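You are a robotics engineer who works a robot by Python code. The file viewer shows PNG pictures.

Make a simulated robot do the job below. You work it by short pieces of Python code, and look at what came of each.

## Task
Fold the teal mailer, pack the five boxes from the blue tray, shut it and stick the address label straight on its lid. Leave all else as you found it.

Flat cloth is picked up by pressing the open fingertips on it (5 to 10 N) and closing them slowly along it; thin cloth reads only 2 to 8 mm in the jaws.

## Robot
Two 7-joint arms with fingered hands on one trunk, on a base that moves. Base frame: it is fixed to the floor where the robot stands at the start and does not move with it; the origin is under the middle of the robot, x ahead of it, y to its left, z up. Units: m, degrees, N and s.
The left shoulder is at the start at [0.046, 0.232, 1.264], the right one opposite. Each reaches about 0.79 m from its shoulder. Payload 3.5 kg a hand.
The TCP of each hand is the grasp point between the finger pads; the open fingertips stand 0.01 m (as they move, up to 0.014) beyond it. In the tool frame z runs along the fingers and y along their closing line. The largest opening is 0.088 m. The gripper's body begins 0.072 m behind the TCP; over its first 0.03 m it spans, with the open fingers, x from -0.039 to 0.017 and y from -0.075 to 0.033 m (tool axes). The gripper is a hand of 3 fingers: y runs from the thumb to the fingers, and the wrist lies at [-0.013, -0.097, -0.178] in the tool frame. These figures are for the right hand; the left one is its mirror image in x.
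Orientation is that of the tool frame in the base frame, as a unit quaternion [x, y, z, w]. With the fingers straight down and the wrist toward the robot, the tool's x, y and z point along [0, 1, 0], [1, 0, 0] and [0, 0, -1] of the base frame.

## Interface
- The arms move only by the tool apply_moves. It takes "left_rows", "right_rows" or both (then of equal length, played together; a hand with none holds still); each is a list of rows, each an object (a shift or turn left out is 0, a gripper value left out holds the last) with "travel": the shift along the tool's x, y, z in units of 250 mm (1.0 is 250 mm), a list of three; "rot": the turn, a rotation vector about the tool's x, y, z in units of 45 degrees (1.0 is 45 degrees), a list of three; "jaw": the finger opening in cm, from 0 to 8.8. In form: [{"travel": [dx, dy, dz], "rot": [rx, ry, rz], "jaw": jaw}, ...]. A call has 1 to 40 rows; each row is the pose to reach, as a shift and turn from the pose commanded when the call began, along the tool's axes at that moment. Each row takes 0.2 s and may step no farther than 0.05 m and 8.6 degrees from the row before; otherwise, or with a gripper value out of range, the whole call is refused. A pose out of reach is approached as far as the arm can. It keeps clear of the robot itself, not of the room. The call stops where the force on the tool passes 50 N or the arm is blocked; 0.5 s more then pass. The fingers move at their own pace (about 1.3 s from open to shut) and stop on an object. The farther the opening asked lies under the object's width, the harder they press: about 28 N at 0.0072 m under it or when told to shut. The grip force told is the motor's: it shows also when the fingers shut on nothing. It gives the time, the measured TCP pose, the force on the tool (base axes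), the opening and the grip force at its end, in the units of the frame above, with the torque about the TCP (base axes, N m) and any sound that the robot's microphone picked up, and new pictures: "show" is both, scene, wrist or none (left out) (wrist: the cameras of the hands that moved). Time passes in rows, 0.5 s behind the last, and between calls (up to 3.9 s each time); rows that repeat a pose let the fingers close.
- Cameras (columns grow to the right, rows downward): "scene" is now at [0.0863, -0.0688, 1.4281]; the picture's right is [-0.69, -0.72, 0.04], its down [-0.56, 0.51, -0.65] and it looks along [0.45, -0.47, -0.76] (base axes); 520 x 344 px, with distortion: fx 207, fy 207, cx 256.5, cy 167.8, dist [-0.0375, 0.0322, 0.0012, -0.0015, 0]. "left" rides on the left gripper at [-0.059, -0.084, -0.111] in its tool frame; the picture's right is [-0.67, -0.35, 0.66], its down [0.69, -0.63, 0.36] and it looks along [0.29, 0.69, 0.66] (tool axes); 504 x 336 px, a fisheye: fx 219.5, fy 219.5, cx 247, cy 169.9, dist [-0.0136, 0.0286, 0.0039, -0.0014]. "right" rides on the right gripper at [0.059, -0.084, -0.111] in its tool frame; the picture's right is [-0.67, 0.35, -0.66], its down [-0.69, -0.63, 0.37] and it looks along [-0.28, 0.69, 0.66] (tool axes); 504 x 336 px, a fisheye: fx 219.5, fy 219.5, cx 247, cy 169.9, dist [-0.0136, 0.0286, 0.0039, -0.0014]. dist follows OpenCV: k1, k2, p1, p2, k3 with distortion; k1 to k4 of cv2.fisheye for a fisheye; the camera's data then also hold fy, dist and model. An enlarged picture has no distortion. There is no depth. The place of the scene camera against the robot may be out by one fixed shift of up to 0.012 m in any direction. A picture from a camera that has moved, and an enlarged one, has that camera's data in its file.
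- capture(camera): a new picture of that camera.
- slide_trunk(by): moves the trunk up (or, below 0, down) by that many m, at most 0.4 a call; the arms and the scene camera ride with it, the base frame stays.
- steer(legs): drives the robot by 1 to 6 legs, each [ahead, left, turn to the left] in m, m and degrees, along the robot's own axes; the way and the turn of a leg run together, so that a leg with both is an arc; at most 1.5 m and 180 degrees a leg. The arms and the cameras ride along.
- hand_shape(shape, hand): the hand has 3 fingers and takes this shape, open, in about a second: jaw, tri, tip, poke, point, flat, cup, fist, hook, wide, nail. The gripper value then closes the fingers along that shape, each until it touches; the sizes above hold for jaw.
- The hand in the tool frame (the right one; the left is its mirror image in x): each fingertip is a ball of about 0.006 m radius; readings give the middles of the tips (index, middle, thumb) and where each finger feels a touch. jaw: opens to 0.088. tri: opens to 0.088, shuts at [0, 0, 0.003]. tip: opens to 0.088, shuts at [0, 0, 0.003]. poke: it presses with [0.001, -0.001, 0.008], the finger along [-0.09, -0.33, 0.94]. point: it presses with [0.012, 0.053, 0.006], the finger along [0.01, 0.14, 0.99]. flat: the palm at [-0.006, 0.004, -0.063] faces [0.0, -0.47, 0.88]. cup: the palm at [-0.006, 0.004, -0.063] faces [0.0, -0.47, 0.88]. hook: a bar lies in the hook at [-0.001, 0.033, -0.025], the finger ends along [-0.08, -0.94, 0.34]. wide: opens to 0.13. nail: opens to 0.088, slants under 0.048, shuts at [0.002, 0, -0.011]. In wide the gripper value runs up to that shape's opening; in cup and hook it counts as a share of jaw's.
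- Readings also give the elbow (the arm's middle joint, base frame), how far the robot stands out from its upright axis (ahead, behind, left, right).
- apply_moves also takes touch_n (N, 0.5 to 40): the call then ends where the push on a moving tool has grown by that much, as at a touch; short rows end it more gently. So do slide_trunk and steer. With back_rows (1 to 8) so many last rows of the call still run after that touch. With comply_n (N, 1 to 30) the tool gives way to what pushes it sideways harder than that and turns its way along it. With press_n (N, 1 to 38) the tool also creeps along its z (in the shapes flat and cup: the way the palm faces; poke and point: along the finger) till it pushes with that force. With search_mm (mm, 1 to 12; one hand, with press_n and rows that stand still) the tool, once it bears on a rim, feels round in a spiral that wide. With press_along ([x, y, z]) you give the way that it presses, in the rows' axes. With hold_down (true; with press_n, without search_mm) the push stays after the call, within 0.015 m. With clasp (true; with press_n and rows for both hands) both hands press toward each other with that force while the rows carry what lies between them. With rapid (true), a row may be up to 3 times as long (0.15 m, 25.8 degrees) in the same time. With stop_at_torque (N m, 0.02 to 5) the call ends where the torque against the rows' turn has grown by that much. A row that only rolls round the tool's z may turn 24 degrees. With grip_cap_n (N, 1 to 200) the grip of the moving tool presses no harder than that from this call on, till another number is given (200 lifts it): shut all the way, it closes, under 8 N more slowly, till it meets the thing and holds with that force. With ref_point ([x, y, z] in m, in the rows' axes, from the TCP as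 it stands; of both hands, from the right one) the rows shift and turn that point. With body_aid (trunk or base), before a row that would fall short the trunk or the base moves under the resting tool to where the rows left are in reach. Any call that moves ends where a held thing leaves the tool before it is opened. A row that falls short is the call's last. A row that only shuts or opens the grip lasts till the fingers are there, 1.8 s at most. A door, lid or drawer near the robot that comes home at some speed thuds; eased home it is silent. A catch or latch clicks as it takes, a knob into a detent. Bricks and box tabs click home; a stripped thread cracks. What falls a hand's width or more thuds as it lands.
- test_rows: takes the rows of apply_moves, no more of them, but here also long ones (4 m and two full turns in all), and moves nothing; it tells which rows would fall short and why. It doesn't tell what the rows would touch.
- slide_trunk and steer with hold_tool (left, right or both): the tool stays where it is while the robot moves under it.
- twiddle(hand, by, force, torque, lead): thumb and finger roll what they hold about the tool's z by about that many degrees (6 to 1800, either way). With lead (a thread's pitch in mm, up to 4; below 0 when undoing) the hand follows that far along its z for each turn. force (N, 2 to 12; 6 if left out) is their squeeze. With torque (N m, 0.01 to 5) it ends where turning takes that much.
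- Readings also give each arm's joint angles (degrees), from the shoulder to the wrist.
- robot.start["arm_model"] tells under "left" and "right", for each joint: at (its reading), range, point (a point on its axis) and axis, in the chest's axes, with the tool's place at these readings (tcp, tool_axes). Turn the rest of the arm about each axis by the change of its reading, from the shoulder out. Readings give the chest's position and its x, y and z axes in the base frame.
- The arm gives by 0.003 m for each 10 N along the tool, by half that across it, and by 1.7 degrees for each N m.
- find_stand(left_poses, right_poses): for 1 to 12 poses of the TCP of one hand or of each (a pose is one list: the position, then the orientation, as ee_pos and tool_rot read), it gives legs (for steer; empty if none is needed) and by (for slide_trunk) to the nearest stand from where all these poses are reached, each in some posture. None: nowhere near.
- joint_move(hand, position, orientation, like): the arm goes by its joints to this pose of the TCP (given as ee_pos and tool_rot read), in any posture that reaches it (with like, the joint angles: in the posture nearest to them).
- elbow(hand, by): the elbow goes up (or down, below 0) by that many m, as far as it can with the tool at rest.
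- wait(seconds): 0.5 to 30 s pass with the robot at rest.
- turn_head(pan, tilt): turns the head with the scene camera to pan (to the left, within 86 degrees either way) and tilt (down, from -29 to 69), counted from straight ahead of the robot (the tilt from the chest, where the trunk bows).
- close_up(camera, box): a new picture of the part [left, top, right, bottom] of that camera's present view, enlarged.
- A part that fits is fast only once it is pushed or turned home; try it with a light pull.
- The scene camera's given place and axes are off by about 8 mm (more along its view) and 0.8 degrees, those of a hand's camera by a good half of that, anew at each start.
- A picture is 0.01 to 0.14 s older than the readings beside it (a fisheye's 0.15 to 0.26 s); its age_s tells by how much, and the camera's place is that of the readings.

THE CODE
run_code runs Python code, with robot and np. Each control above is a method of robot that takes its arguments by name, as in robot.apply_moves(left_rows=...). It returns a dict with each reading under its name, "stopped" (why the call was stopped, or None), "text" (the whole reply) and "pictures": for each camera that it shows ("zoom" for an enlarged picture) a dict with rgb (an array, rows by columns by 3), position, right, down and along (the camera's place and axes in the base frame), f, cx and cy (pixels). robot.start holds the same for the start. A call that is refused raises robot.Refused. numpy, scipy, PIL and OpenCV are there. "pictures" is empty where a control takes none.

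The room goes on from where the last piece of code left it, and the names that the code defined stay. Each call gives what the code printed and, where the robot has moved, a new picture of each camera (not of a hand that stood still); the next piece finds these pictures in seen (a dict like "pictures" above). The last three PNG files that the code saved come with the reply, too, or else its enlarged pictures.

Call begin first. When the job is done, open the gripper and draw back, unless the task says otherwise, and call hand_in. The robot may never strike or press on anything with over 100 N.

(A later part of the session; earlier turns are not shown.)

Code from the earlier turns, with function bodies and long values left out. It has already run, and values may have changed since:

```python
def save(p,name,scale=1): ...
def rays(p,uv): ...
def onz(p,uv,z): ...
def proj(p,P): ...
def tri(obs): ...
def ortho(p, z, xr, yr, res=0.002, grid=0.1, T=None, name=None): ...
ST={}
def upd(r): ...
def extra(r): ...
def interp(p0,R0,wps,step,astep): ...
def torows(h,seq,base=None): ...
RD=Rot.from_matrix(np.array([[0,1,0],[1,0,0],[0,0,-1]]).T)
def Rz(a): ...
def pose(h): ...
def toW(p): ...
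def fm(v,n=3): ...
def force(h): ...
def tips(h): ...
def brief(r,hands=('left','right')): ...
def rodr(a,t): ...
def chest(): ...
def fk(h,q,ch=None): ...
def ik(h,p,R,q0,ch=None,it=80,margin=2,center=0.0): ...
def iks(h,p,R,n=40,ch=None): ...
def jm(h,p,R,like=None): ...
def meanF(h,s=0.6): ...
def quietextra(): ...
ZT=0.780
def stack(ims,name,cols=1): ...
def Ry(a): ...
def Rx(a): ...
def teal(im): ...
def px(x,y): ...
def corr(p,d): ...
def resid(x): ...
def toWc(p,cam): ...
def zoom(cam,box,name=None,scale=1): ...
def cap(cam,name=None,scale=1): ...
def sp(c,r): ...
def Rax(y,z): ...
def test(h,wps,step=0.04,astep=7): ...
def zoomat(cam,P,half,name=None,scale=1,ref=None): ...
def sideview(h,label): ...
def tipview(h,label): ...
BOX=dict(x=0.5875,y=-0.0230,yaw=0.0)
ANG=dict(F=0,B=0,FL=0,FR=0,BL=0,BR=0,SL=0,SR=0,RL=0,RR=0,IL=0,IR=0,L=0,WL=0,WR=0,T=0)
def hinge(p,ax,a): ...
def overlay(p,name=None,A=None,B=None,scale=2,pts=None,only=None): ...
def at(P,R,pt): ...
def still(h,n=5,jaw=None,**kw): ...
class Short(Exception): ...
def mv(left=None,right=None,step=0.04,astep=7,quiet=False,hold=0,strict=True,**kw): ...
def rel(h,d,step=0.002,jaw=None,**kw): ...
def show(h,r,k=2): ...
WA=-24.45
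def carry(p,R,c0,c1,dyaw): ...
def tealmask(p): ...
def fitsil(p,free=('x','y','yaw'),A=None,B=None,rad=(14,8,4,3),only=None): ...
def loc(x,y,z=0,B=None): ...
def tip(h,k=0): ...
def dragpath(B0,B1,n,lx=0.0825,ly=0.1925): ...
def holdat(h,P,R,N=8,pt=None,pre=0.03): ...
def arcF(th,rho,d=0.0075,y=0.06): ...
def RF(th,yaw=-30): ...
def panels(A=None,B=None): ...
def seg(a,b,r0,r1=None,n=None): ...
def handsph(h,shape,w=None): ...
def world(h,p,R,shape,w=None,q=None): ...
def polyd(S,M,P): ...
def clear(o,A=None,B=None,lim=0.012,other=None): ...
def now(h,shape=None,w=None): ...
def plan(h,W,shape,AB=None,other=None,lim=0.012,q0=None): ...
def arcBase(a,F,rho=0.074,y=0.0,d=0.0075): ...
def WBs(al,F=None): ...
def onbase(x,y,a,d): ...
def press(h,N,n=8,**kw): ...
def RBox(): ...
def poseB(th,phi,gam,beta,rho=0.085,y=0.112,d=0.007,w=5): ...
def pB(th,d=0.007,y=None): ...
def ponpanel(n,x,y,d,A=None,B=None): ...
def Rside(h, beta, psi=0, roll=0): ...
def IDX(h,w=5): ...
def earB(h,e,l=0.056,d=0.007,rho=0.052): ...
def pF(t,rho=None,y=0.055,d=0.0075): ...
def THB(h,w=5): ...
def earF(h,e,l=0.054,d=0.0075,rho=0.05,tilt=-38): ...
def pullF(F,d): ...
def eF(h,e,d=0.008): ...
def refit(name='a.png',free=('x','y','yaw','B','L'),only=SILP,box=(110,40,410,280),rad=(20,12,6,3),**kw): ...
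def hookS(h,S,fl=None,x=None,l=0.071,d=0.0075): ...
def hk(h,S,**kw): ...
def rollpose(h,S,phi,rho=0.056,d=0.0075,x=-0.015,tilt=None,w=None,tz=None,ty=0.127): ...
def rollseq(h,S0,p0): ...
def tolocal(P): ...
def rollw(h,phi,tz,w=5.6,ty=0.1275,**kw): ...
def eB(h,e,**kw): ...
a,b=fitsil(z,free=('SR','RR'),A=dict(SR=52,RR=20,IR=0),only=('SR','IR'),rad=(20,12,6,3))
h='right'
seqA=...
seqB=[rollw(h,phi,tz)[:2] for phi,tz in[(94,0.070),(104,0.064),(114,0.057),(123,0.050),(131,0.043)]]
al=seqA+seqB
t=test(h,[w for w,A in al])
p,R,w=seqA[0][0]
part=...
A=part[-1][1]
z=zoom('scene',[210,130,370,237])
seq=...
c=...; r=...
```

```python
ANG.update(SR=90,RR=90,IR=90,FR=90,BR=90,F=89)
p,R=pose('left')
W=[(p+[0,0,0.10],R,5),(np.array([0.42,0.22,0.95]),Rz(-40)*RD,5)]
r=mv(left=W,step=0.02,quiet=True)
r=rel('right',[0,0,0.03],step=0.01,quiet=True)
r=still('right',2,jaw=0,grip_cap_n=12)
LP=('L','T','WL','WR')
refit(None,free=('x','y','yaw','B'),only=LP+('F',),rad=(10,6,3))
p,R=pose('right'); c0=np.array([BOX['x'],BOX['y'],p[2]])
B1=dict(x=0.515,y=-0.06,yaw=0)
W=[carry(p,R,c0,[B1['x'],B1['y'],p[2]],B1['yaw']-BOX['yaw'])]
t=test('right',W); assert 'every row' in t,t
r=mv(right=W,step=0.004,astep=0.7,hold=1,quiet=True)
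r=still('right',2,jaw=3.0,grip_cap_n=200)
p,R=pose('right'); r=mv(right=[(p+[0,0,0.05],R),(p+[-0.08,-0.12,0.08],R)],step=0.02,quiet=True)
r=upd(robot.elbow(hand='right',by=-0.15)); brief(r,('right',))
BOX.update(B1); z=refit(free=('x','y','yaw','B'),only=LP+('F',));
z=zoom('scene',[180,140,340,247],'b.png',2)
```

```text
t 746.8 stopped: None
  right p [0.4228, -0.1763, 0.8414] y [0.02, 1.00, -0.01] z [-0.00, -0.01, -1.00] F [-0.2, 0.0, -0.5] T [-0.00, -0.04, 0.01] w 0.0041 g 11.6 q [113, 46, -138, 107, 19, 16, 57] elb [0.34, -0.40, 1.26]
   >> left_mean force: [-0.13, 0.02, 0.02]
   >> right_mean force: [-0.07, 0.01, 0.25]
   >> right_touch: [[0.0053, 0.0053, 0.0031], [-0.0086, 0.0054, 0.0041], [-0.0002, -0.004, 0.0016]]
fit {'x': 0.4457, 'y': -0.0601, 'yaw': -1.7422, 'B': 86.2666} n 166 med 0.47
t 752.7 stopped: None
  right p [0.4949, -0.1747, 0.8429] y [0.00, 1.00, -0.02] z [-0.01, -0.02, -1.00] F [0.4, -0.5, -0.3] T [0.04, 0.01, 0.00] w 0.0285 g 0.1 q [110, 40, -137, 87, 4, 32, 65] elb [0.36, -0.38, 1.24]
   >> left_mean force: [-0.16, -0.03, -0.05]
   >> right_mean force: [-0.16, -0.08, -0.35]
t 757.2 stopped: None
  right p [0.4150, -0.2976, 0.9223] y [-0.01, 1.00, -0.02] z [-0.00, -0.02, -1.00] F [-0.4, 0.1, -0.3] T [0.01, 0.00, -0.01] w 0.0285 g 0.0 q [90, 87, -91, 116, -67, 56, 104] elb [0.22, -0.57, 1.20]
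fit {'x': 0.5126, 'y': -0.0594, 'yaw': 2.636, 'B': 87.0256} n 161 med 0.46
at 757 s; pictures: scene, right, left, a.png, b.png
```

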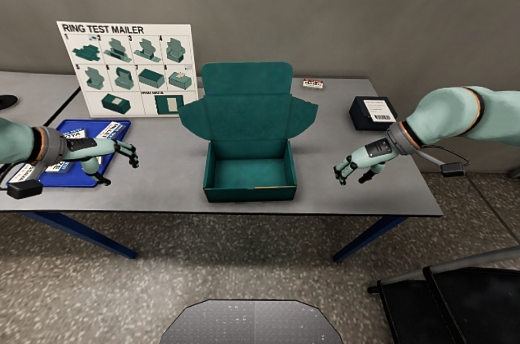

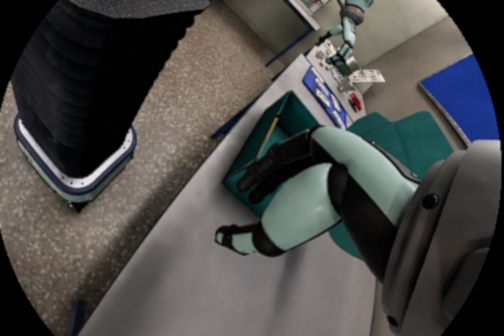

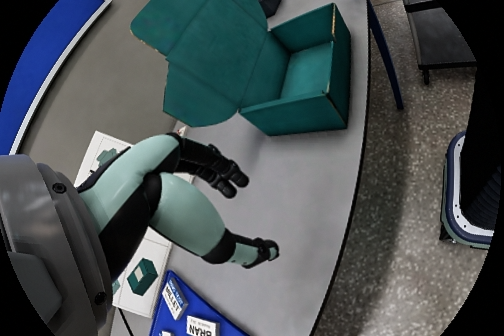

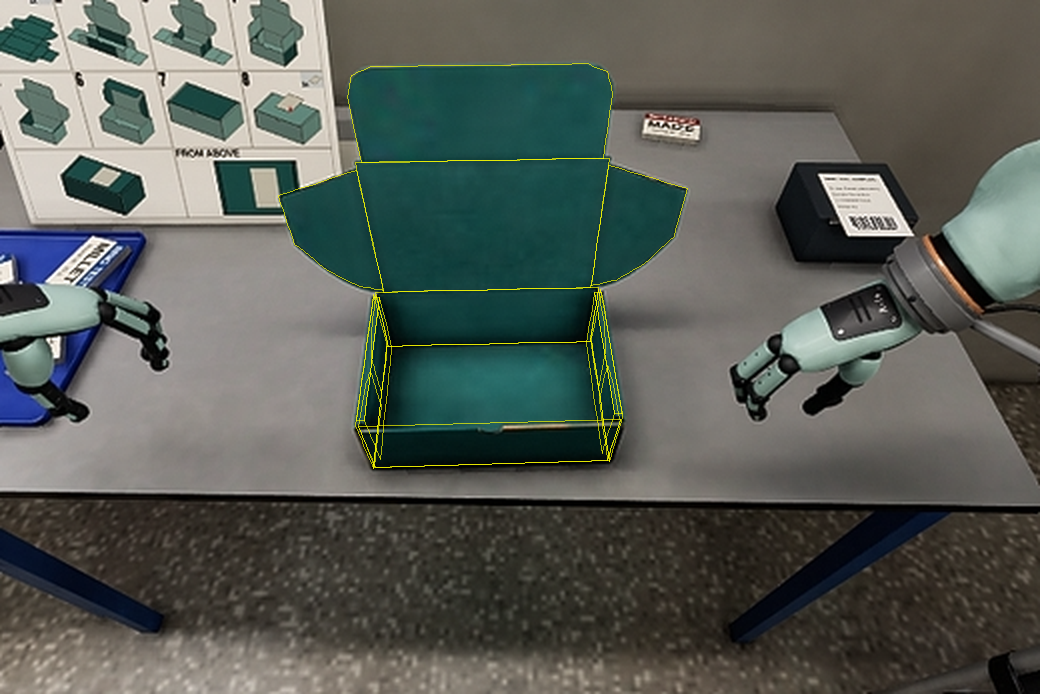

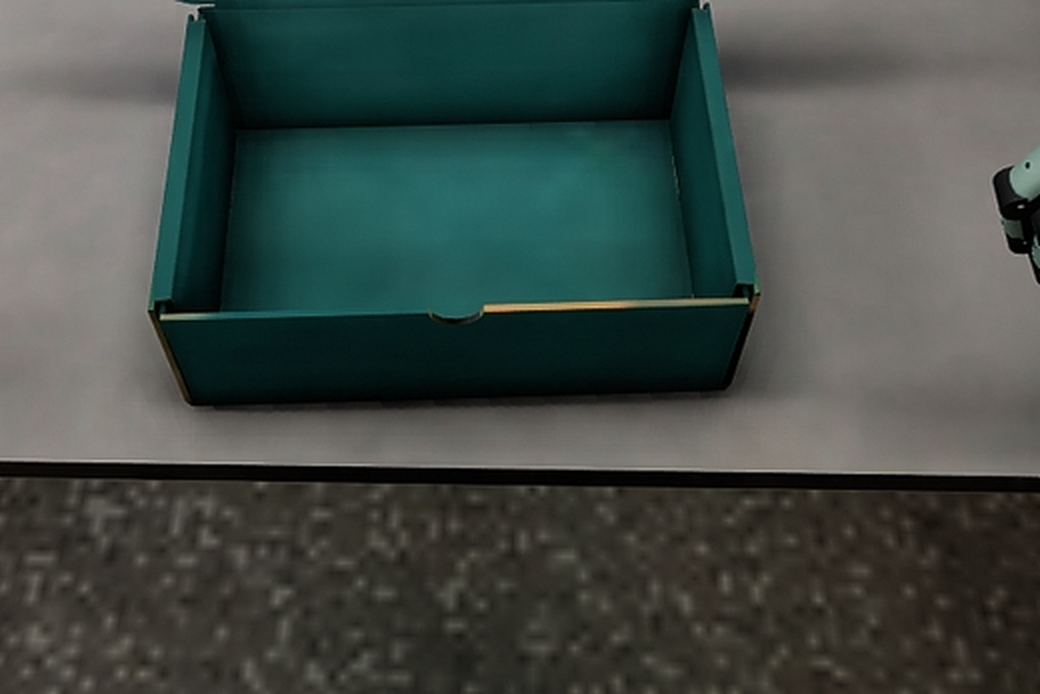

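```python
import inspect, time
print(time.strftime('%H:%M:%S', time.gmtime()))
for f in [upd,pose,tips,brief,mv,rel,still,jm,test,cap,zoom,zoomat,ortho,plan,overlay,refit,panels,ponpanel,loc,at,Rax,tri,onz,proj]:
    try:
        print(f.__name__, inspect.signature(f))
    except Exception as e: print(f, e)
print(BOX, ANG)
r=robot.turn_head(pan=20,tilt=45); upd(r); print(r['text'])
p=cap('scene','s0',2)
```

```text
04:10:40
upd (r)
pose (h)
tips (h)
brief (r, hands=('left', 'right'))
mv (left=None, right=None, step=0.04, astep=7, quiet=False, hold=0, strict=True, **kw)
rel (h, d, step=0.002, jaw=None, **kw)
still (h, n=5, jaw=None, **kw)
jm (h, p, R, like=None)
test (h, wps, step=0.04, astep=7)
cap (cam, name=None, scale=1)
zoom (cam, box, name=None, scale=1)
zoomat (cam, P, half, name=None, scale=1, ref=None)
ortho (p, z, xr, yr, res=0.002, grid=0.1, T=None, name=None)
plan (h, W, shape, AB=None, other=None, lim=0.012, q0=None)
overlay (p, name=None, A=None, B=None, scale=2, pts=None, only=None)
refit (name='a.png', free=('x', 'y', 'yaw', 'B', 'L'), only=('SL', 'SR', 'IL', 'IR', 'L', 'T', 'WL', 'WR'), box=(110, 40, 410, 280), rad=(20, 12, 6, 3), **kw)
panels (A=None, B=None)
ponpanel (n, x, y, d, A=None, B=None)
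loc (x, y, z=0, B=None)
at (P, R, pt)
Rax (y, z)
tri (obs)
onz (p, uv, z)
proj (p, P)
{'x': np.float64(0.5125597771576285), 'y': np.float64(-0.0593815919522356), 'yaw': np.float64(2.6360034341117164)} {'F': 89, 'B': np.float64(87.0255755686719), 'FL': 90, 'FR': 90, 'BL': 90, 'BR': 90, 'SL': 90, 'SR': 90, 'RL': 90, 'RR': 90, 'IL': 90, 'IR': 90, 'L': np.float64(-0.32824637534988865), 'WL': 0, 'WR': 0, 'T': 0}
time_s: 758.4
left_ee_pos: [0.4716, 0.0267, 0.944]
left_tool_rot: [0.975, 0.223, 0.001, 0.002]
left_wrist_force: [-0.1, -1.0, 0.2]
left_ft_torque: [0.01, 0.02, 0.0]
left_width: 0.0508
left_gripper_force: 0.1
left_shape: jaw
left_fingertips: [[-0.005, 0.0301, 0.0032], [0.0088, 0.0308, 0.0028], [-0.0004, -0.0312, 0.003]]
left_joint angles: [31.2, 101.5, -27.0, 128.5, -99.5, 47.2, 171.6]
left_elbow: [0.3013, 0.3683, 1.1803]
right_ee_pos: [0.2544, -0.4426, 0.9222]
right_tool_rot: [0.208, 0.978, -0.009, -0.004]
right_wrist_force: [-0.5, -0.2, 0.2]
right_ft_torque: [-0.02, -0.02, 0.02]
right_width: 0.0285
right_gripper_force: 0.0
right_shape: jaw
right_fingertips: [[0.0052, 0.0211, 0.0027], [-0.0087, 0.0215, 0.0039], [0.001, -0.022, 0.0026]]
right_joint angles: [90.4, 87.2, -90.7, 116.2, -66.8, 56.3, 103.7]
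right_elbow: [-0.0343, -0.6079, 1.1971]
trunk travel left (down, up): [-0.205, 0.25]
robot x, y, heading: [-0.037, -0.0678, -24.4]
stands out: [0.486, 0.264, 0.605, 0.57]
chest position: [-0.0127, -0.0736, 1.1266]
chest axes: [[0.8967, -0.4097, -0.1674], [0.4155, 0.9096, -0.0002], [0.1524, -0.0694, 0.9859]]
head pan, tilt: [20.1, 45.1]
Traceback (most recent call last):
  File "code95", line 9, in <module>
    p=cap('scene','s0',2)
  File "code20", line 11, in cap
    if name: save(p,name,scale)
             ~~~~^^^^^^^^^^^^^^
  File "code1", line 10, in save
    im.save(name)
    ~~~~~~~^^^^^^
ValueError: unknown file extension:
at 758 s; pictures: scene
```

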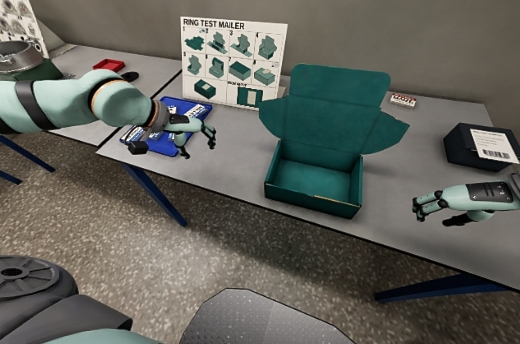

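```python
z=zoom('scene',[170,8,300,114],'sheet.png',2)
print(pose('left'),pose('right'))
print(ST.keys())
```

```text
(array([0.4183, 0.2195, 0.944 ]), Rotation.from_matrix(array([[ 0.6399,  0.7685,  0.004 ],
                            [ 0.7685, -0.6399, -0.002 ],
                            [ 0.0011,  0.0043, -1.    ]]))) (array([ 0.4148, -0.2976,  0.9222]), Rotation.from_matrix(array([[-1.    , -0.0077, -0.0039],
                            [-0.0076,  0.9998, -0.0193],
                            [ 0.0041, -0.0193, -0.9998]])))
dict_keys(['stopped', 'time_s', 'left_ee_pos', 'left_tool_rot', 'left_wrist_force', 'left_ft_torque', 'left_width', 'left_gripper_force', 'left_shape', 'left_fingertips', 'left_joint angles', 'left_elbow', 'right_ee_pos', 'right_tool_rot', 'right_wrist_force', 'right_ft_torque', 'right_width', 'right_gripper_force', 'right_shape', 'right_fingertips', 'right_joint angles', 'right_elbow', 'trunk travel left (down, up)', 'robot x, y, heading', 'stands out', 'chest position', 'chest axes', 'head pan, tilt', "left joints allow a turn about the tool's z of", "right joints allow a turn about the tool's z of", 'left hand out of reach, approached as far as the arm can', 'stopped in row 7 (left hand)', 'left_mean force', 'right_mean force', 'stopped in row 4 (left hand)', 'stopped in row 5 (right hand)', 'right_still pressing with', 'right_touch', 'left_touch', 'stopped in row 11 (left hand)', 'stopped in row 4 (right hand)', 'stopped in row 6 (right hand)', 'stopped in row 3 (right hand)', 'stopped in row 6 (left hand)', 'heard', 'left_still pressing with'])
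at 758 s; pictures: sheet.png
```

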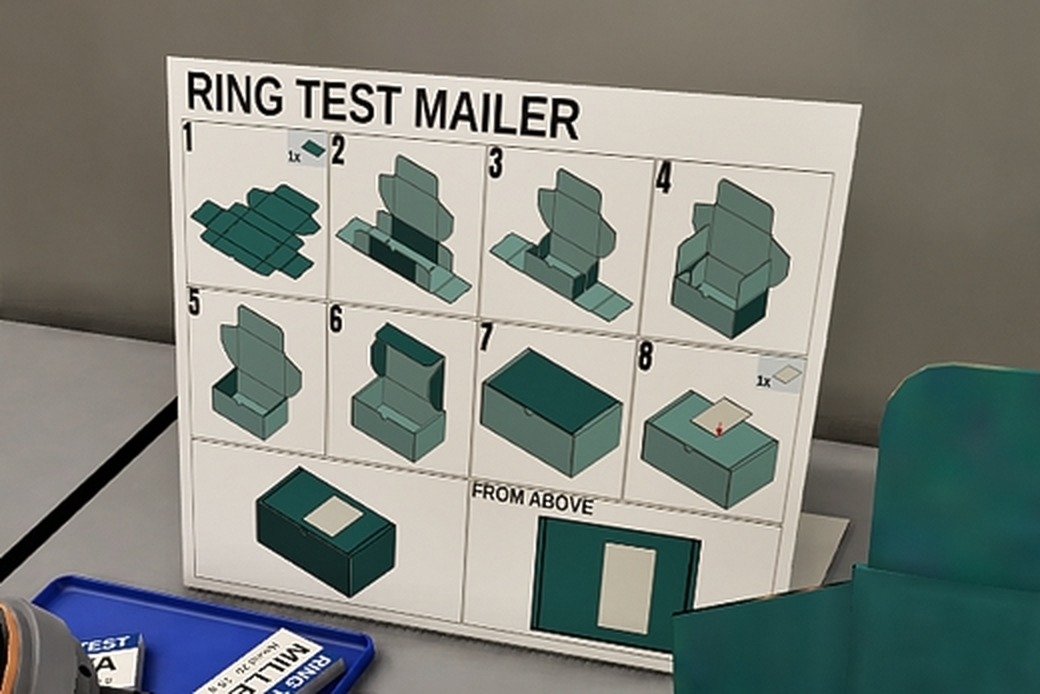

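```python
pl,Rl=pose('left'); pr,Rr=pose('right')
wl=[(np.array([0.40,0.25,1.02]),Rl)]
wr=[(np.array([0.36,-0.33,1.0]),Rr)]
print(test('left',wl)); print(test('right',wr))
print(chest())
```

```text
every row is in reach
left fingertips at the last pose, as now bent (base frame): [[0.477, 0.033, 1.017], [0.49, 0.038, 1.017], [0.455, 0.091, 1.017]]
every row is in reach
right fingertips at the last pose, as now bent (base frame): [[0.196, -0.428, 0.996], [0.209, -0.434, 0.994], [0.183, -0.469, 0.996]]
(array([ 0.0189, -0.0723,  1.1266]), array([[ 0.9859,  0.0018,  0.1674],
       [-0.0018,  1.    , -0.0001],
       [-0.1674, -0.0002,  0.9859]]))
at 758 s; pictures: scene
```

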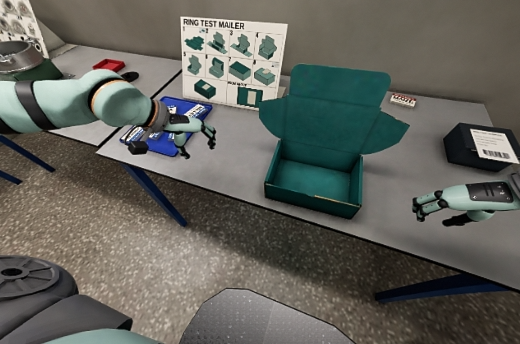

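```python
r=mv(left=wl,right=wr)
r=robot.steer(legs=[[0.0,0.20,0]]); upd(r); print(r['stopped'], r['robot x, y, heading'], r['stands out']); print(chest()); brief(r)
```

```text
t 759.6 stopped: None
  left p [0.4037, 0.2487, 1.0201] y [0.77, -0.64, 0.00] z [0.00, -0.00, -1.00] F [-1.1, 0.6, 0.1] T [-0.01, -0.00, -0.06] w 0.0508 g 0.1 q [35, 122, -28, 126, -64, 42, 150] elb [0.08, 0.43, 1.28]
  right p [0.3617, -0.3302, 0.9982] y [-0.01, 1.00, -0.02] z [-0.00, -0.02, -1.00] F [0.4, -0.1, 0.7] T [0.05, 0.00, 0.00] w 0.0285 g 0.1 q [96, 103, -86, 125, -64, 69, 100] elb [0.14, -0.59, 1.22]
None [0.0512, 0.1172, -24.8] [0.46, 0.265, 0.577, 0.591]
(array([0.0196, 0.1294, 1.1267]), array([[ 0.986 ,  0.0049,  0.1669],
       [-0.0049,  1.    , -0.0004],
       [-0.1669, -0.0004,  0.986 ]]))
t 761.8 stopped: None
  left p [0.4031, 0.4501, 1.0204] y [0.77, -0.64, 0.01] z [0.00, -0.00, -1.00] F [-0.1, -0.6, 1.3] T [0.01, -0.02, 0.01] w 0.0508 g 0.1 q [35, 122, -28, 126, -63, 42, 150] elb [0.08, 0.63, 1.28]
  right p [0.3619, -0.1310, 0.9992] y [-0.01, 1.00, -0.02] z [-0.00, -0.02, -1.00] F [-0.6, 1.1, 0.4] T [-0.00, 0.01, 0.01] w 0.0285 g 0.0 q [96, 103, -86, 125, -64, 69, 100] elb [0.14, -0.39, 1.22]
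at 762 s; pictures: scene, right, left
```

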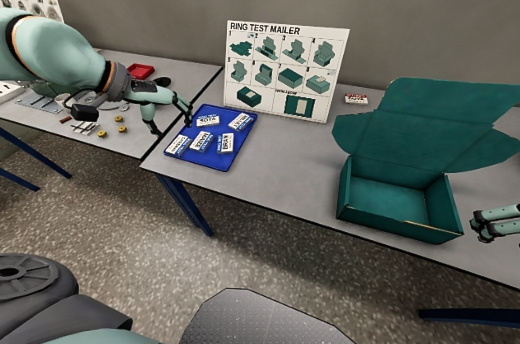

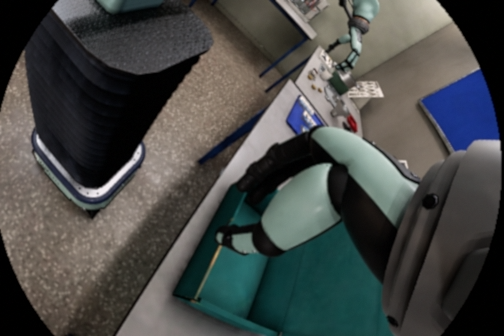

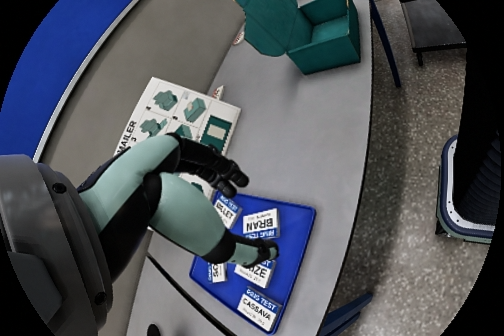

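```python
zt=zoom('scene',[155,95,265,180],'tray.png',2)
o=ortho(zt,ZT+0.018,(0.42,0.80),(0.35,0.70),res=0.0004,grid=0.05,name='tray_o.png')
zs=zoom('scene',[215,60,345,135],'sheet.png',2)
```

```text
at 762 s; pictures: tray.png, tray_o.png, sheet.png
```

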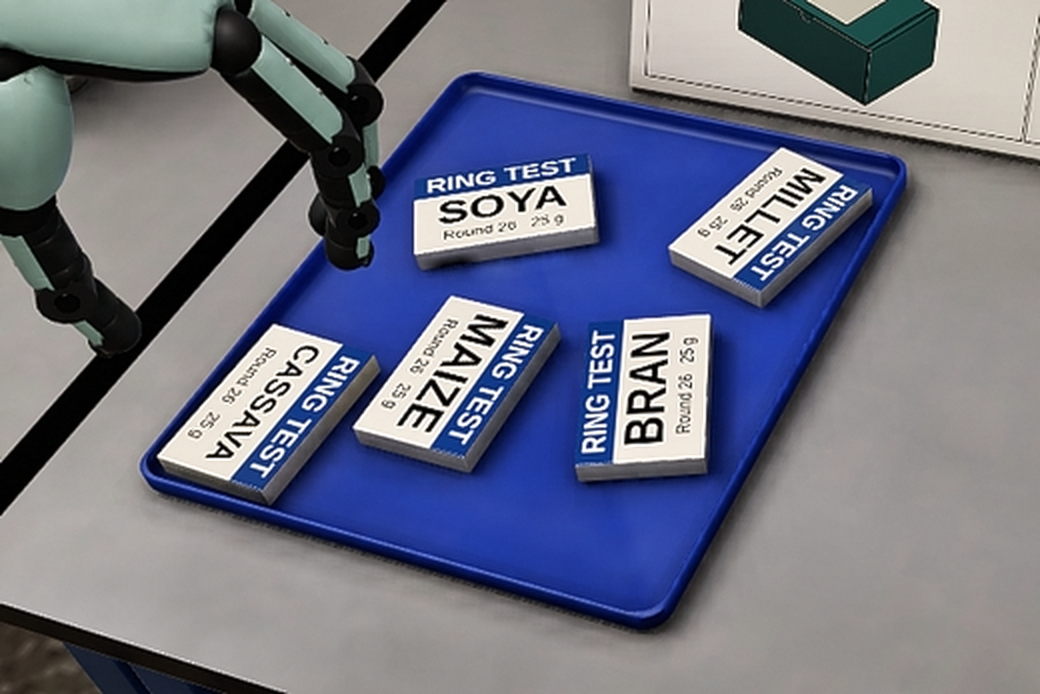

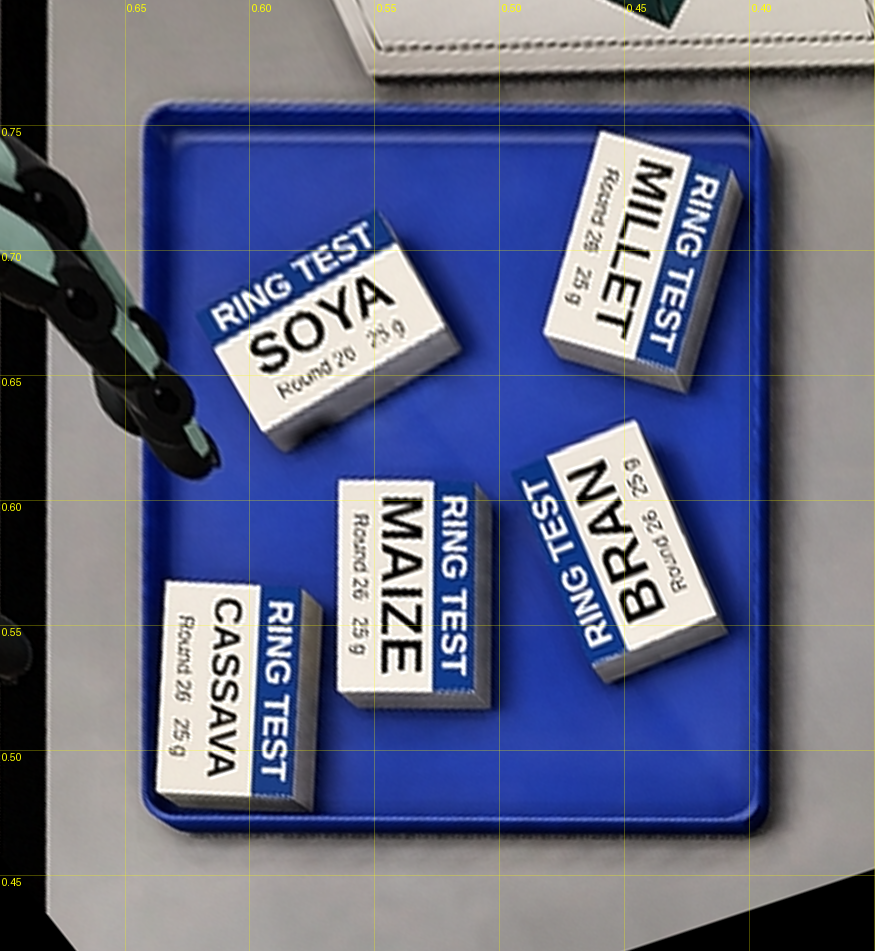

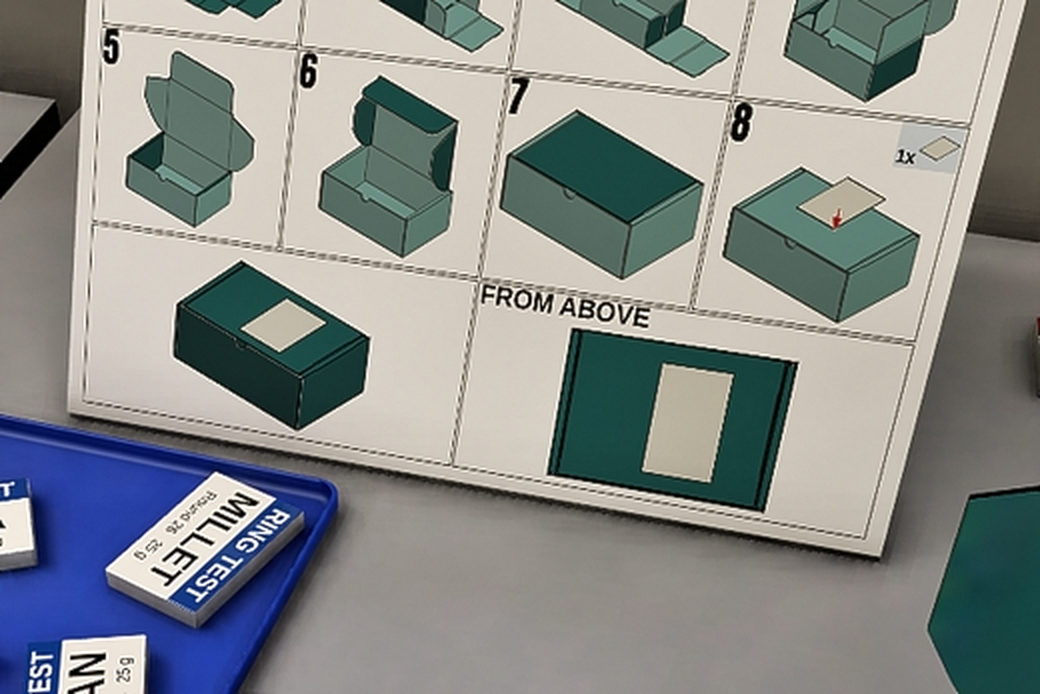

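```python
import cv2
from PIL import Image
z2=zoom('scene',[275,92,323,128],'fa.png',2)
print(z2['rgb'].shape)
z3=zoom('scene',[226,86,274,118],'fb.png',2)
```

```text
(347, 520, 3)
at 762 s; pictures: fa.png, fb.png
```

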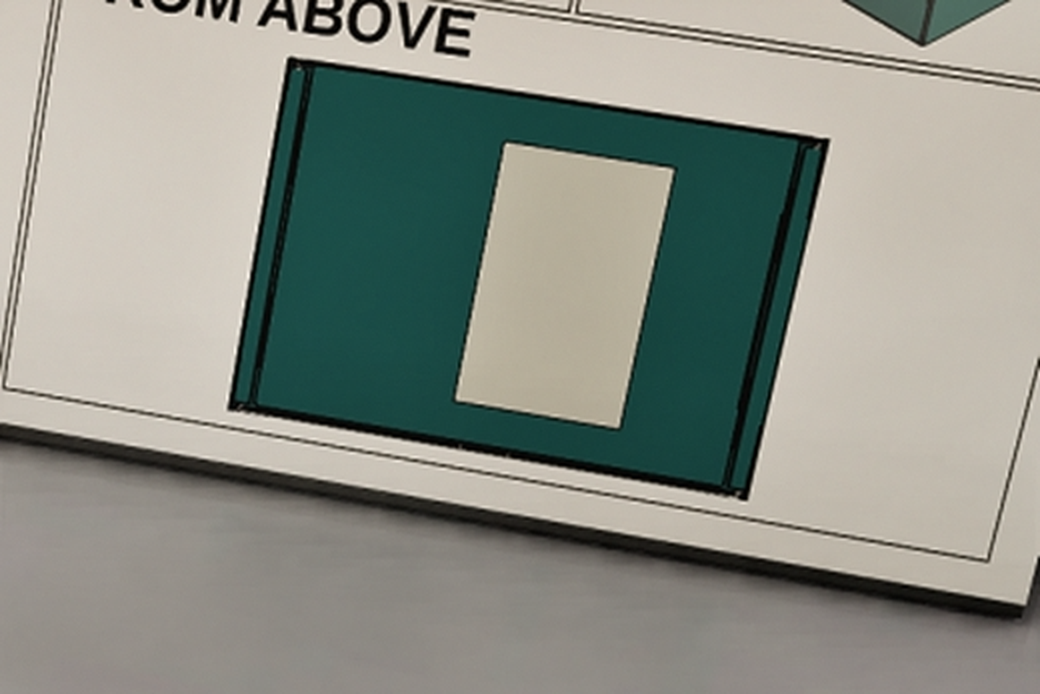

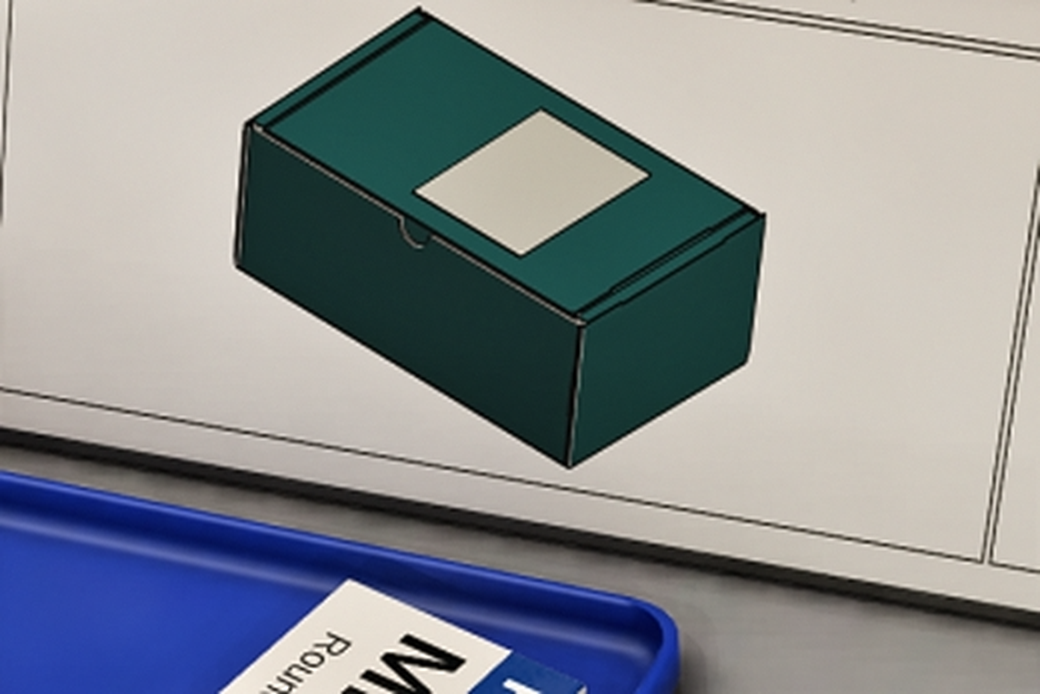

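```python
src=np.float32([[289,58],[829,141],[747,499],[229,409]])
dst=np.float32([[0.0775,0.119],[0.0775,-0.119],[-0.0775,-0.119],[-0.0775,0.119]])
H=cv2.getPerspectiveTransform(src,dst)
lab=cv2.perspectiveTransform(np.float32([[[504,141],[676,168],[621,429],[455,401]]]),H)[0]
print(lab, lab.mean(0))
src=np.float32([[420,8],[765,214],[583,324],[246,123]])
H=cv2.getPerspectiveTransform(src,dst)
lab2=cv2.perspectiveTransform(np.float32([[[541,109],[651,175],[521,257],[413,191]]]),H)[0]
print(lab2, lab2.mean(0))
# boxes: top corners in tray.png (2x)
C={'SOYA':[(415,180),(591,154),(599,227),(413,253)],
   'MILLET':[(782,148),(873,189),(762,292),(668,247)],
   'BRAN':[(582,323),(710,314),(707,457),(575,463)],
   'MAIZE':[(451,295),(559,321),(467,458),(353,428)],
   'CASSAVA':[(274,323),(376,355),(264,488),(156,455)]}
for k,v in C.items():
    P=np.array([onz(zt,np.array(u)/2-0.25,ZT+0.018) for u in v])
    print(k,P[:,:2].round(4).tolist(),P.mean(0).round(4),[round(np.linalg.norm(P[i]-P[(i+1)%4]),4) for i in range(4)])
zl=zoom('left',[180,180,330,336],'tl.png',2)
```

```text
[[ 0.0569  0.0184]
 [ 0.0569 -0.0575]
 [-0.0566 -0.0579]
 [-0.0568  0.0176]] [ 0.0001 -0.0199]
[[ 0.0576  0.0195]
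 [ 0.0573 -0.0568]
 [-0.0558 -0.0577]
 [-0.0546  0.0192]] [ 0.0011 -0.0189]
SOYA [[[0.6739, 0.6217, 0.798]], [[0.7162, 0.5473, 0.798]], [[0.6697, 0.5198, 0.798]], [[0.6279, 0.5959, 0.798]]] [[0.6719 0.5712 0.798 ]] [np.float64(0.0855), np.float64(0.0541), np.float64(0.0868), np.float64(0.0528)]
MILLET [[[0.7471, 0.4592, 0.798]], [[0.7317, 0.4062, 0.798]], [[0.6521, 0.4291, 0.798]], [[0.6667, 0.4826, 0.798]]] [[0.6994 0.4443 0.798 ]] [np.float64(0.0552), np.float64(0.0829), np.float64(0.0555), np.float64(0.0837)]
BRAN [[[0.6101, 0.4985, 0.798]], [[0.6323, 0.4459, 0.798]], [[0.5548, 0.4124, 0.798]], [[0.535, 0.4638, 0.798]]] [[0.583  0.4552 0.798 ]] [np.float64(0.0572), np.float64(0.0844), np.float64(0.0551), np.float64(0.0827)]
MAIZE [[[0.6084, 0.5645, 0.798]], [[0.6081, 0.5091, 0.798]], [[0.5235, 0.5088, 0.798]], [[0.5235, 0.5645, 0.798]]] [[0.5659 0.5367 0.798 ]] [np.float64(0.0555), np.float64(0.0846), np.float64(0.0557), np.float64(0.0848)]
CASSAVA [[[0.5682, 0.6336, 0.798]], [[0.5646, 0.5778, 0.798]], [[0.4827, 0.5828, 0.798]], [[0.4841, 0.6381, 0.798]]] [[0.5249 0.6081 0.798 ]] [np.float64(0.0558), np.float64(0.0821), np.float64(0.0554), np.float64(0.0842)]
at 762 s; pictures: tl.png
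```

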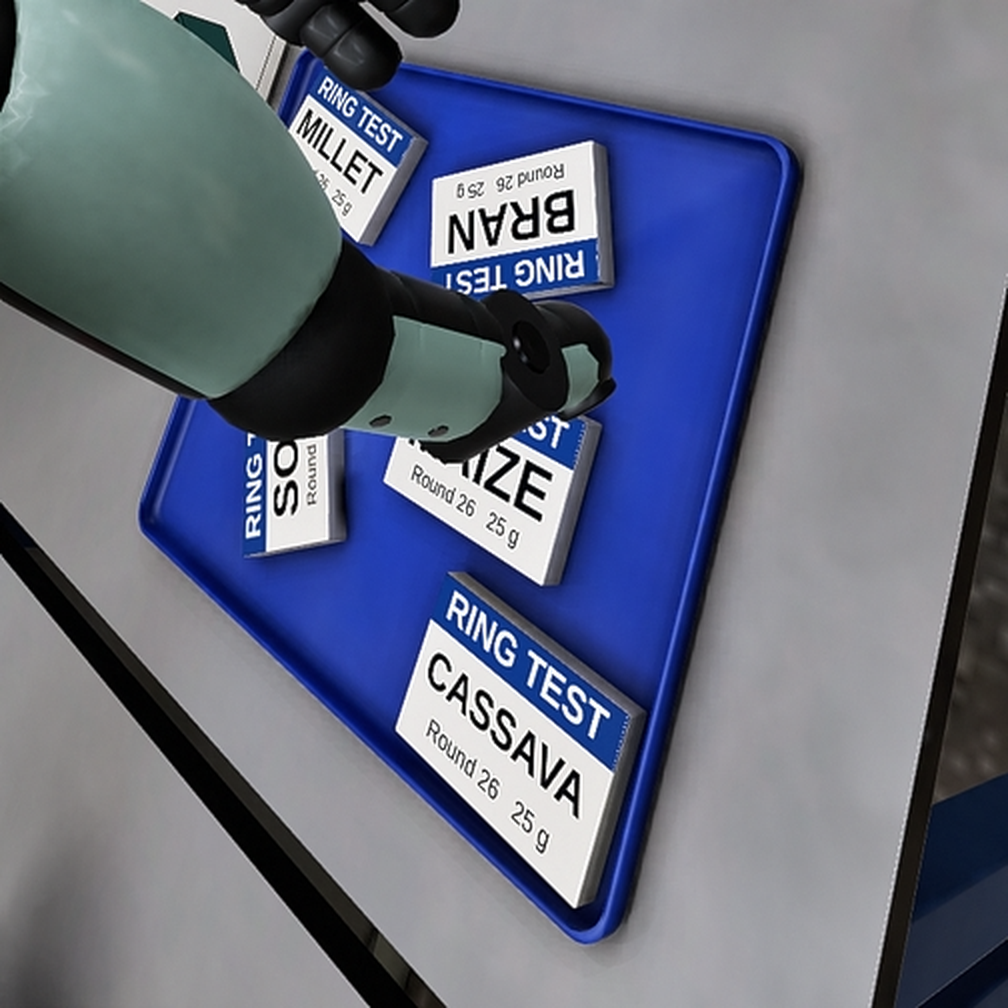

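```python
def h2(u): return np.array(u,float)/2-0.25
prs=[('cas fr',(376,355),(449,573)),('cas nr',(264,488),(631,712)),('cas nl',(156,455),(578,906)),('cas fl',(274,323),(396,726)),
('mai nl',(353,428),(544,585)),('mai fl',(451,295),(385,480)),('mai nr',(467,458),(588,417)),('bran nr',(707,457),(594,140)),('bran fr',(710,314),(432,179)),('bran nl',(575,463),(599,283)),
('bran nr bottom',(709,473),(608,147)),('mai nl bottom',(357,443),(560,583)),('mai nr bottom',(470,473),(603,420)),('soya nl',(413,253),(328,544)),('soya nl bot',(420,270),(345,540)),('mil nl',(668,247),(360,243)),('mil nr',(762,292),(416,137))]
for n,a,b in prs:
    print(n,tri([(zt,h2(a)),(zl,h2(b))]))
```

```text
cas fr (array([0.5723, 0.5875, 0.7848]), [0.002, 0.002])
cas nr (array([0.4837, 0.5878, 0.7913]), [0.0027, 0.0027])
cas nl (array([0.484 , 0.6417, 0.7935]), [0.0025, 0.0025])
cas fl (array([0.5732, 0.6411, 0.7886]), [0.0019, 0.0019])
mai nl (array([0.5273, 0.5708, 0.7891]), [0.002, 0.002])
mai fl (array([0.6136, 0.5704, 0.789 ]), [0.0019, 0.0019])
mai nr (array([0.5266, 0.5134, 0.7903]), [0.0019, 0.0019])
bran nr (array([0.5586, 0.416 , 0.7894]), [0.0022, 0.0022])
bran fr (array([0.6378, 0.4498, 0.79  ]), [0.0012, 0.0012])
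bran nl (array([0.5381, 0.468 , 0.7897]), [0.0023, 0.0023])
bran nr bottom (array([0.5581, 0.4164, 0.7797]), [0.0021, 0.0021])
mai nl bottom (array([0.5246, 0.5692, 0.7833]), [0.0017, 0.0017])
mai nr bottom (array([0.5251, 0.5134, 0.7826]), [0.0017, 0.0017])
soya nl (array([0.6376, 0.606 , 0.7848]), [0.0016, 0.0016])
soya nl bot (array([0.6356, 0.6036, 0.777 ]), [0.0012, 0.0012])
mil nl (array([0.6733, 0.4876, 0.7883]), [0.002, 0.002])
mil nr (array([0.659 , 0.4335, 0.788 ]), [0.0018, 0.0018])
at 762 s; pictures: none, as the robot has not moved
```

```python
BX={'BRAN':(0.586,0.458,-66),'MAIZE':(0.569,0.540,-90),'CASSAVA':(0.528,0.612,-93),'MILLET':(0.703,0.447,-106),'SOYA':(0.676,0.575,30)}
for k,(x,y,a) in BX.items():
    for aa in (a,a+180):
        try:
            s=iks('left',np.array([x,y,0.79]),Rz(aa)*RD)
            print(k,aa,s if len(str(s))<400 else str(s)[:400])
        except Exception as e: print(k,aa,e)
```

```text
BRAN -66 [(np.float64(57.364699349337144), array([ 53.6577,  55.188 , -41.6462,  59.3647, -97.6868,  75.7402,  91.6207]), array([0.2755, 0.5696, 1.0169])), (np.float64(57.3561178819223), array([ 53.6724,  55.1935, -41.6866,  59.3561, -97.646 ,  75.7269,  91.6164]), array([0.2756, 0.5696, 1.0169])), (np.float64(57.26285855207862), array([  52.1182,   53.5543,  -36.9472,   59.2629, -102.5055,   78.4314,   91
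BRAN 114 [(np.float64(39.10596308698774), array([  89.5107,   37.8965, -107.894 ,   49.3152, -124.7815,  108.8393,  -70.0644]), array([0.3719, 0.4453, 1.1004])), (np.float64(38.971694278290244), array([  89.5612,   37.8798, -108.0283,   49.3139, -124.6288,  108.7608,  -70.0262]), array([0.3719, 0.4452, 1.1006])), (np.float64(38.912658384970044), array([  89.4096,   37.9297, -107.625 ,   49.3177, -125.0873,
MAIZE -90 []
MAIZE 90 [(np.float64(33.684919312920435), array([  47.1022,   10.6849,   19.9108,   70.9116,    5.5541, -123.7829,  114.807 ]), array([0.2796, 0.3999, 0.9038])), (np.float64(33.28206609944559), array([  47.2426,   10.2821,   20.5514,   70.9217,    4.6275, -123.3471,  114.1853]), array([0.2799, 0.398 , 0.9038])), (np.float64(32.940797813228755), array([  90.1681,   55.988 , -111.7965,   71.9306, -131.0592,
CASSAVA -93 []
CASSAVA 87 [(np.float64(41.31447314746012), array([  38.2121,   18.3145,   21.0858,   79.9809,   13.9349, -122.1148,  106.1795]), array([0.2429, 0.4499, 0.8859])), (np.float64(40.86281270134212), array([  37.7684,   19.5944,   19.4113,   79.948 ,   16.3627, -123.1372,  108.0734]), array([0.2412, 0.456 , 0.8868])), (np.float64(34.87956415619064), array([  41.1041,   11.8796,   30.0373,   80.1755,    1.2711, -
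MILLET -106 []
MILLET 74 []
SOYA 30 [(np.float64(47.28366715312313), array([ 72.2081,  55.6135, -79.2543,  49.2837,  75.6914, -49.7619,  70.3813]), array([0.3173, 0.5456, 1.0699])), (np.float64(47.27709095103264), array([ 71.8096,  55.5445, -78.2545,  49.2771,  75.2497, -50.1413,  70.2427]), array([0.3168, 0.5458, 1.0685])), (np.float64(46.930445590878925), array([ 61.4411,  51.0804, -49.752 ,  48.9304,  62.1792, -60.3596,  64.8194]
SOYA 210 []
at 762 s; pictures: none, as the robot has not moved
```

```python
c0,Rc=chest()
def best(p,R,ch,n=12):
    s=iks('left',np.array(p),R,n=n,ch=ch)
    return s[0] if s else None
for dx,dy in [(0.06,0),(0.10,0),(0.10,0.08),(0.06,0.15),(0.03,0.25)]:
    ch=(c0+np.array([dx,dy,0]),Rc)
    out=[]
    for k,(x,y,a) in BX.items():
        b=best([x,y,0.79],Rz(a)*RD,ch)
        out.append((k[:3],None if b is None else (round(b[0]),b[1].round().astype(int).tolist())))
    print(dx,dy,out)
    out=[]
    for a in (-90,-60,-30):
      for yy in (-0.047,0.047):
        b=best(loc(0.01,yy,0.012),Rz(a)*RD,ch)
        out.append((a,yy,None if b is None else (round(b[0]),b[1].round().astype(int).tolist())))
    print('    ',out)
```

```text
0.06 0 [('BRA', (63, [64, 74, -78, 81, -63, 49, 97])), ('MAI', (56, [69, 71, -86, 58, -58, 81, 48])), ('CAS', (49, [54, 73, -65, 51, -76, 97, 35])), ('MIL', None), ('SOY', (65, [70, 69, -82, 74, 67, -52, 88]))]
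     [(-90, -0.047, (16, [82, -7, -68, 41, -109, 58, 129])), (-90, 0.047, (38, [79, 15, -76, 72, 100, -54, -10])), (-60, -0.047, (14, [68, -9, -53, 58, 56, -68, 29])), (-60, 0.047, (41, [87, 18, -89, 84, 68, -47, 52])), (-30, -0.047, (9, [67, -14, -54, 58, 37, -82, 70])), (-30, 0.047, (36, [82, 13, -84, 86, 57, -76, 95]))]
0.1 0 [('BRA', (54, [25, 38, 6, 90, 104, -108, -23])), ('MAI', (29, [33, 62, -19, 70, 135, -105, -58])), ('CAS', (63, [34, 76, -36, 65, -90, 100, 41])), ('MIL', None), ('SOY', (59, [37, 62, -32, 85, 57, -75, 80]))]
     [(-90, -0.047, (20, [79, -3, -70, 57, -119, 58, 143])), (-90, 0.047, (41, [82, 18, -83, 82, 93, -48, 1])), (-60, -0.047, (24, [88, 1, -87, 69, 68, -52, 55])), (-60, 0.047, (42, [89, 19, -93, 92, 61, -50, 65])), (-30, -0.047, (15, [106, -8, -107, 68, -138, 57, -103])), (-30, 0.047, (35, [75, 12, -80, 94, 55, -87, 99]))]
0.1 0.08 [('BRA', (47, [26, 34, -2, 97, 97, -104, -15])), ('MAI', (60, [38, 66, -35, 84, -97, 86, 75])), ('CAS', (62, [29, 73, -30, 82, -93, 91, 60])), ('MIL', None), ('SOY', (52, [41, 57, -36, 92, 54, -87, 93]))]
     [(-90, -0.047, None), (-90, 0.047, (23, [77, 0, -69, 63, -123, 59, 145])), (-60, -0.047, None), (-60, 0.047, (25, [103, 2, -105, 74, -128, 36, -131])), (-30, -0.047, None), (-30, 0.047, (20, [82, -3, -81, 74, 56, -81, 96]))]
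0.06 0.15 [('BRA', (53, [53, 56, -52, 91, 102, -59, -16])), ('MAI', (64, [63, 65, -69, 80, -77, 67, 83])), ('CAS', (51, [75, 77, -96, 83, -53, 61, 63])), ('MIL', None), ('SOY', (61, [53, 48, -46, 83, 54, -90, 99]))]
     [(-90, -0.047, None), (-90, 0.047, None), (-60, -0.047, None), (-60, 0.047, (5, [87, -18, -74, 33, 76, -49, 26])), (-30, -0.047, None), (-30, 0.047, None)]
0.03 0.25 [('BRA', (51, [50, 28, -32, 81, 85, -81, -7])), ('MAI', (64, [60, 48, -54, 75, -100, 75, 95])), ('CAS', (60, [48, 56, -43, 84, -103, 83, 86])), ('MIL', None), ('SOY', (58, [76, 40, -76, 72, 65, -84, 114]))]
     [(-90, -0.047, None), (-90, 0.047, None), (-60, -0.047, None), (-60, 0.047, None), (-30, -0.047, None), (-30, 0.047, None)]
at 762 s; pictures: none, as the robot has not moved
```

```python
from scipy.spatial.transform import Rotation as Rot
RW=Rz(WA)
def tobase(p,R):
    return list(map(float,RW.apply(p)))+list(map(float,(RW*R).as_quat()))
print(tobase(*pose('left')), ST['left_ee_pos'],ST['left_tool_rot'])
ps=[tobase(np.array([x,y,0.79]),Rz(a)*RD) for k,(x,y,a) in BX.items()]
r=robot.find_stand(left_poses=ps); print(r['text'])
r=robot.find_stand(left_poses=ps[3:4]); print(r['text'])
p=cap('scene')
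for z in (0.7,0.8,0.9):
    print(z,onz(p,np.array([240,289.]),z),onz(p,np.array([300,305.]),z))
```

```text
[0.5533, 0.2429, 1.0204, 0.9750399774586306, 0.22200910255981132, 0.0, 0.0030001230075650176] [0.5533, 0.2429, 1.0204] [0.975, 0.222, 0.0, 0.003]
legs: [[0.15, 0.0, 0.0]]
by: -0.2
legs: [[0.15, 0.0, 0.0]]
by: -0.2
0.7 [[0.1968 0.2459 0.7   ]] [[0.216  0.0914 0.7   ]]
0.8 [[0.1914 0.2307 0.8   ]] [[0.2075 0.1013 0.8   ]]
0.9 [[0.1859 0.2156 0.9   ]] [[0.1989 0.1112 0.9   ]]
at 762 s; pictures: scene
```

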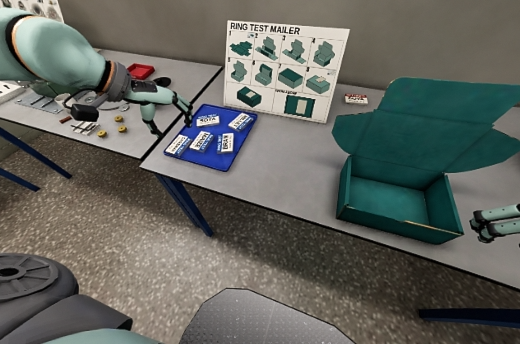

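```python
pr,Rr=pose('right')
wr=[(np.array([0.27,-0.24,1.03]),Rr)]
t=test('right',wr); print(t)
if 'every row' in t: mv(right=wr)
pl,Rl=pose('left')
r=robot.slide_trunk(by=-0.06); upd(r); brief(r); print(chest(), r['trunk travel left (down, up)'])
```

```text
every row is in reach
right fingertips at the last pose, as now bent (base frame): [[0.15, -0.308, 1.026], [0.163, -0.314, 1.025], [0.137, -0.35, 1.027]]
t 763.8 stopped: None
  right p [0.2680, -0.2427, 1.0296] y [-0.00, 1.00, -0.02] z [-0.00, -0.02, -1.00] F [-0.1, -0.4, 0.0] T [-0.01, -0.00, -0.02] w 0.0285 g 0.0 q [94, 131, -86, 127, -64, 92, 71] elb [-0.00, -0.38, 1.23]
t 765.1 stopped: None
  left p [0.4041, 0.4489, 0.9630] y [0.77, -0.64, 0.00] z [0.00, -0.00, -1.00] F [-0.1, 0.7, -0.2] T [-0.00, -0.02, -0.01] w 0.0508 g 0.1 q [33, 142, -31, 130, -26, 31, 123] elb [0.09, 0.57, 1.28]
  right p [0.2681, -0.2407, 0.9707] y [-0.01, 1.00, -0.02] z [-0.00, -0.02, -1.00] F [0.3, 0.0, 0.6] T [0.04, 0.01, -0.02] w 0.0285 g 0.1 q [55, 146, -58, 129, -38, 81, 51] elb [0.02, -0.31, 1.26]
(array([0.0449, 0.1284, 1.0605]), array([[ 0.9677,  0.005 ,  0.2522],
       [-0.0048,  1.    , -0.0013],
       [-0.2522,  0.    ,  0.9677]])) [-0.145, 0.31]
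at 765 s; pictures: scene, right, left
```

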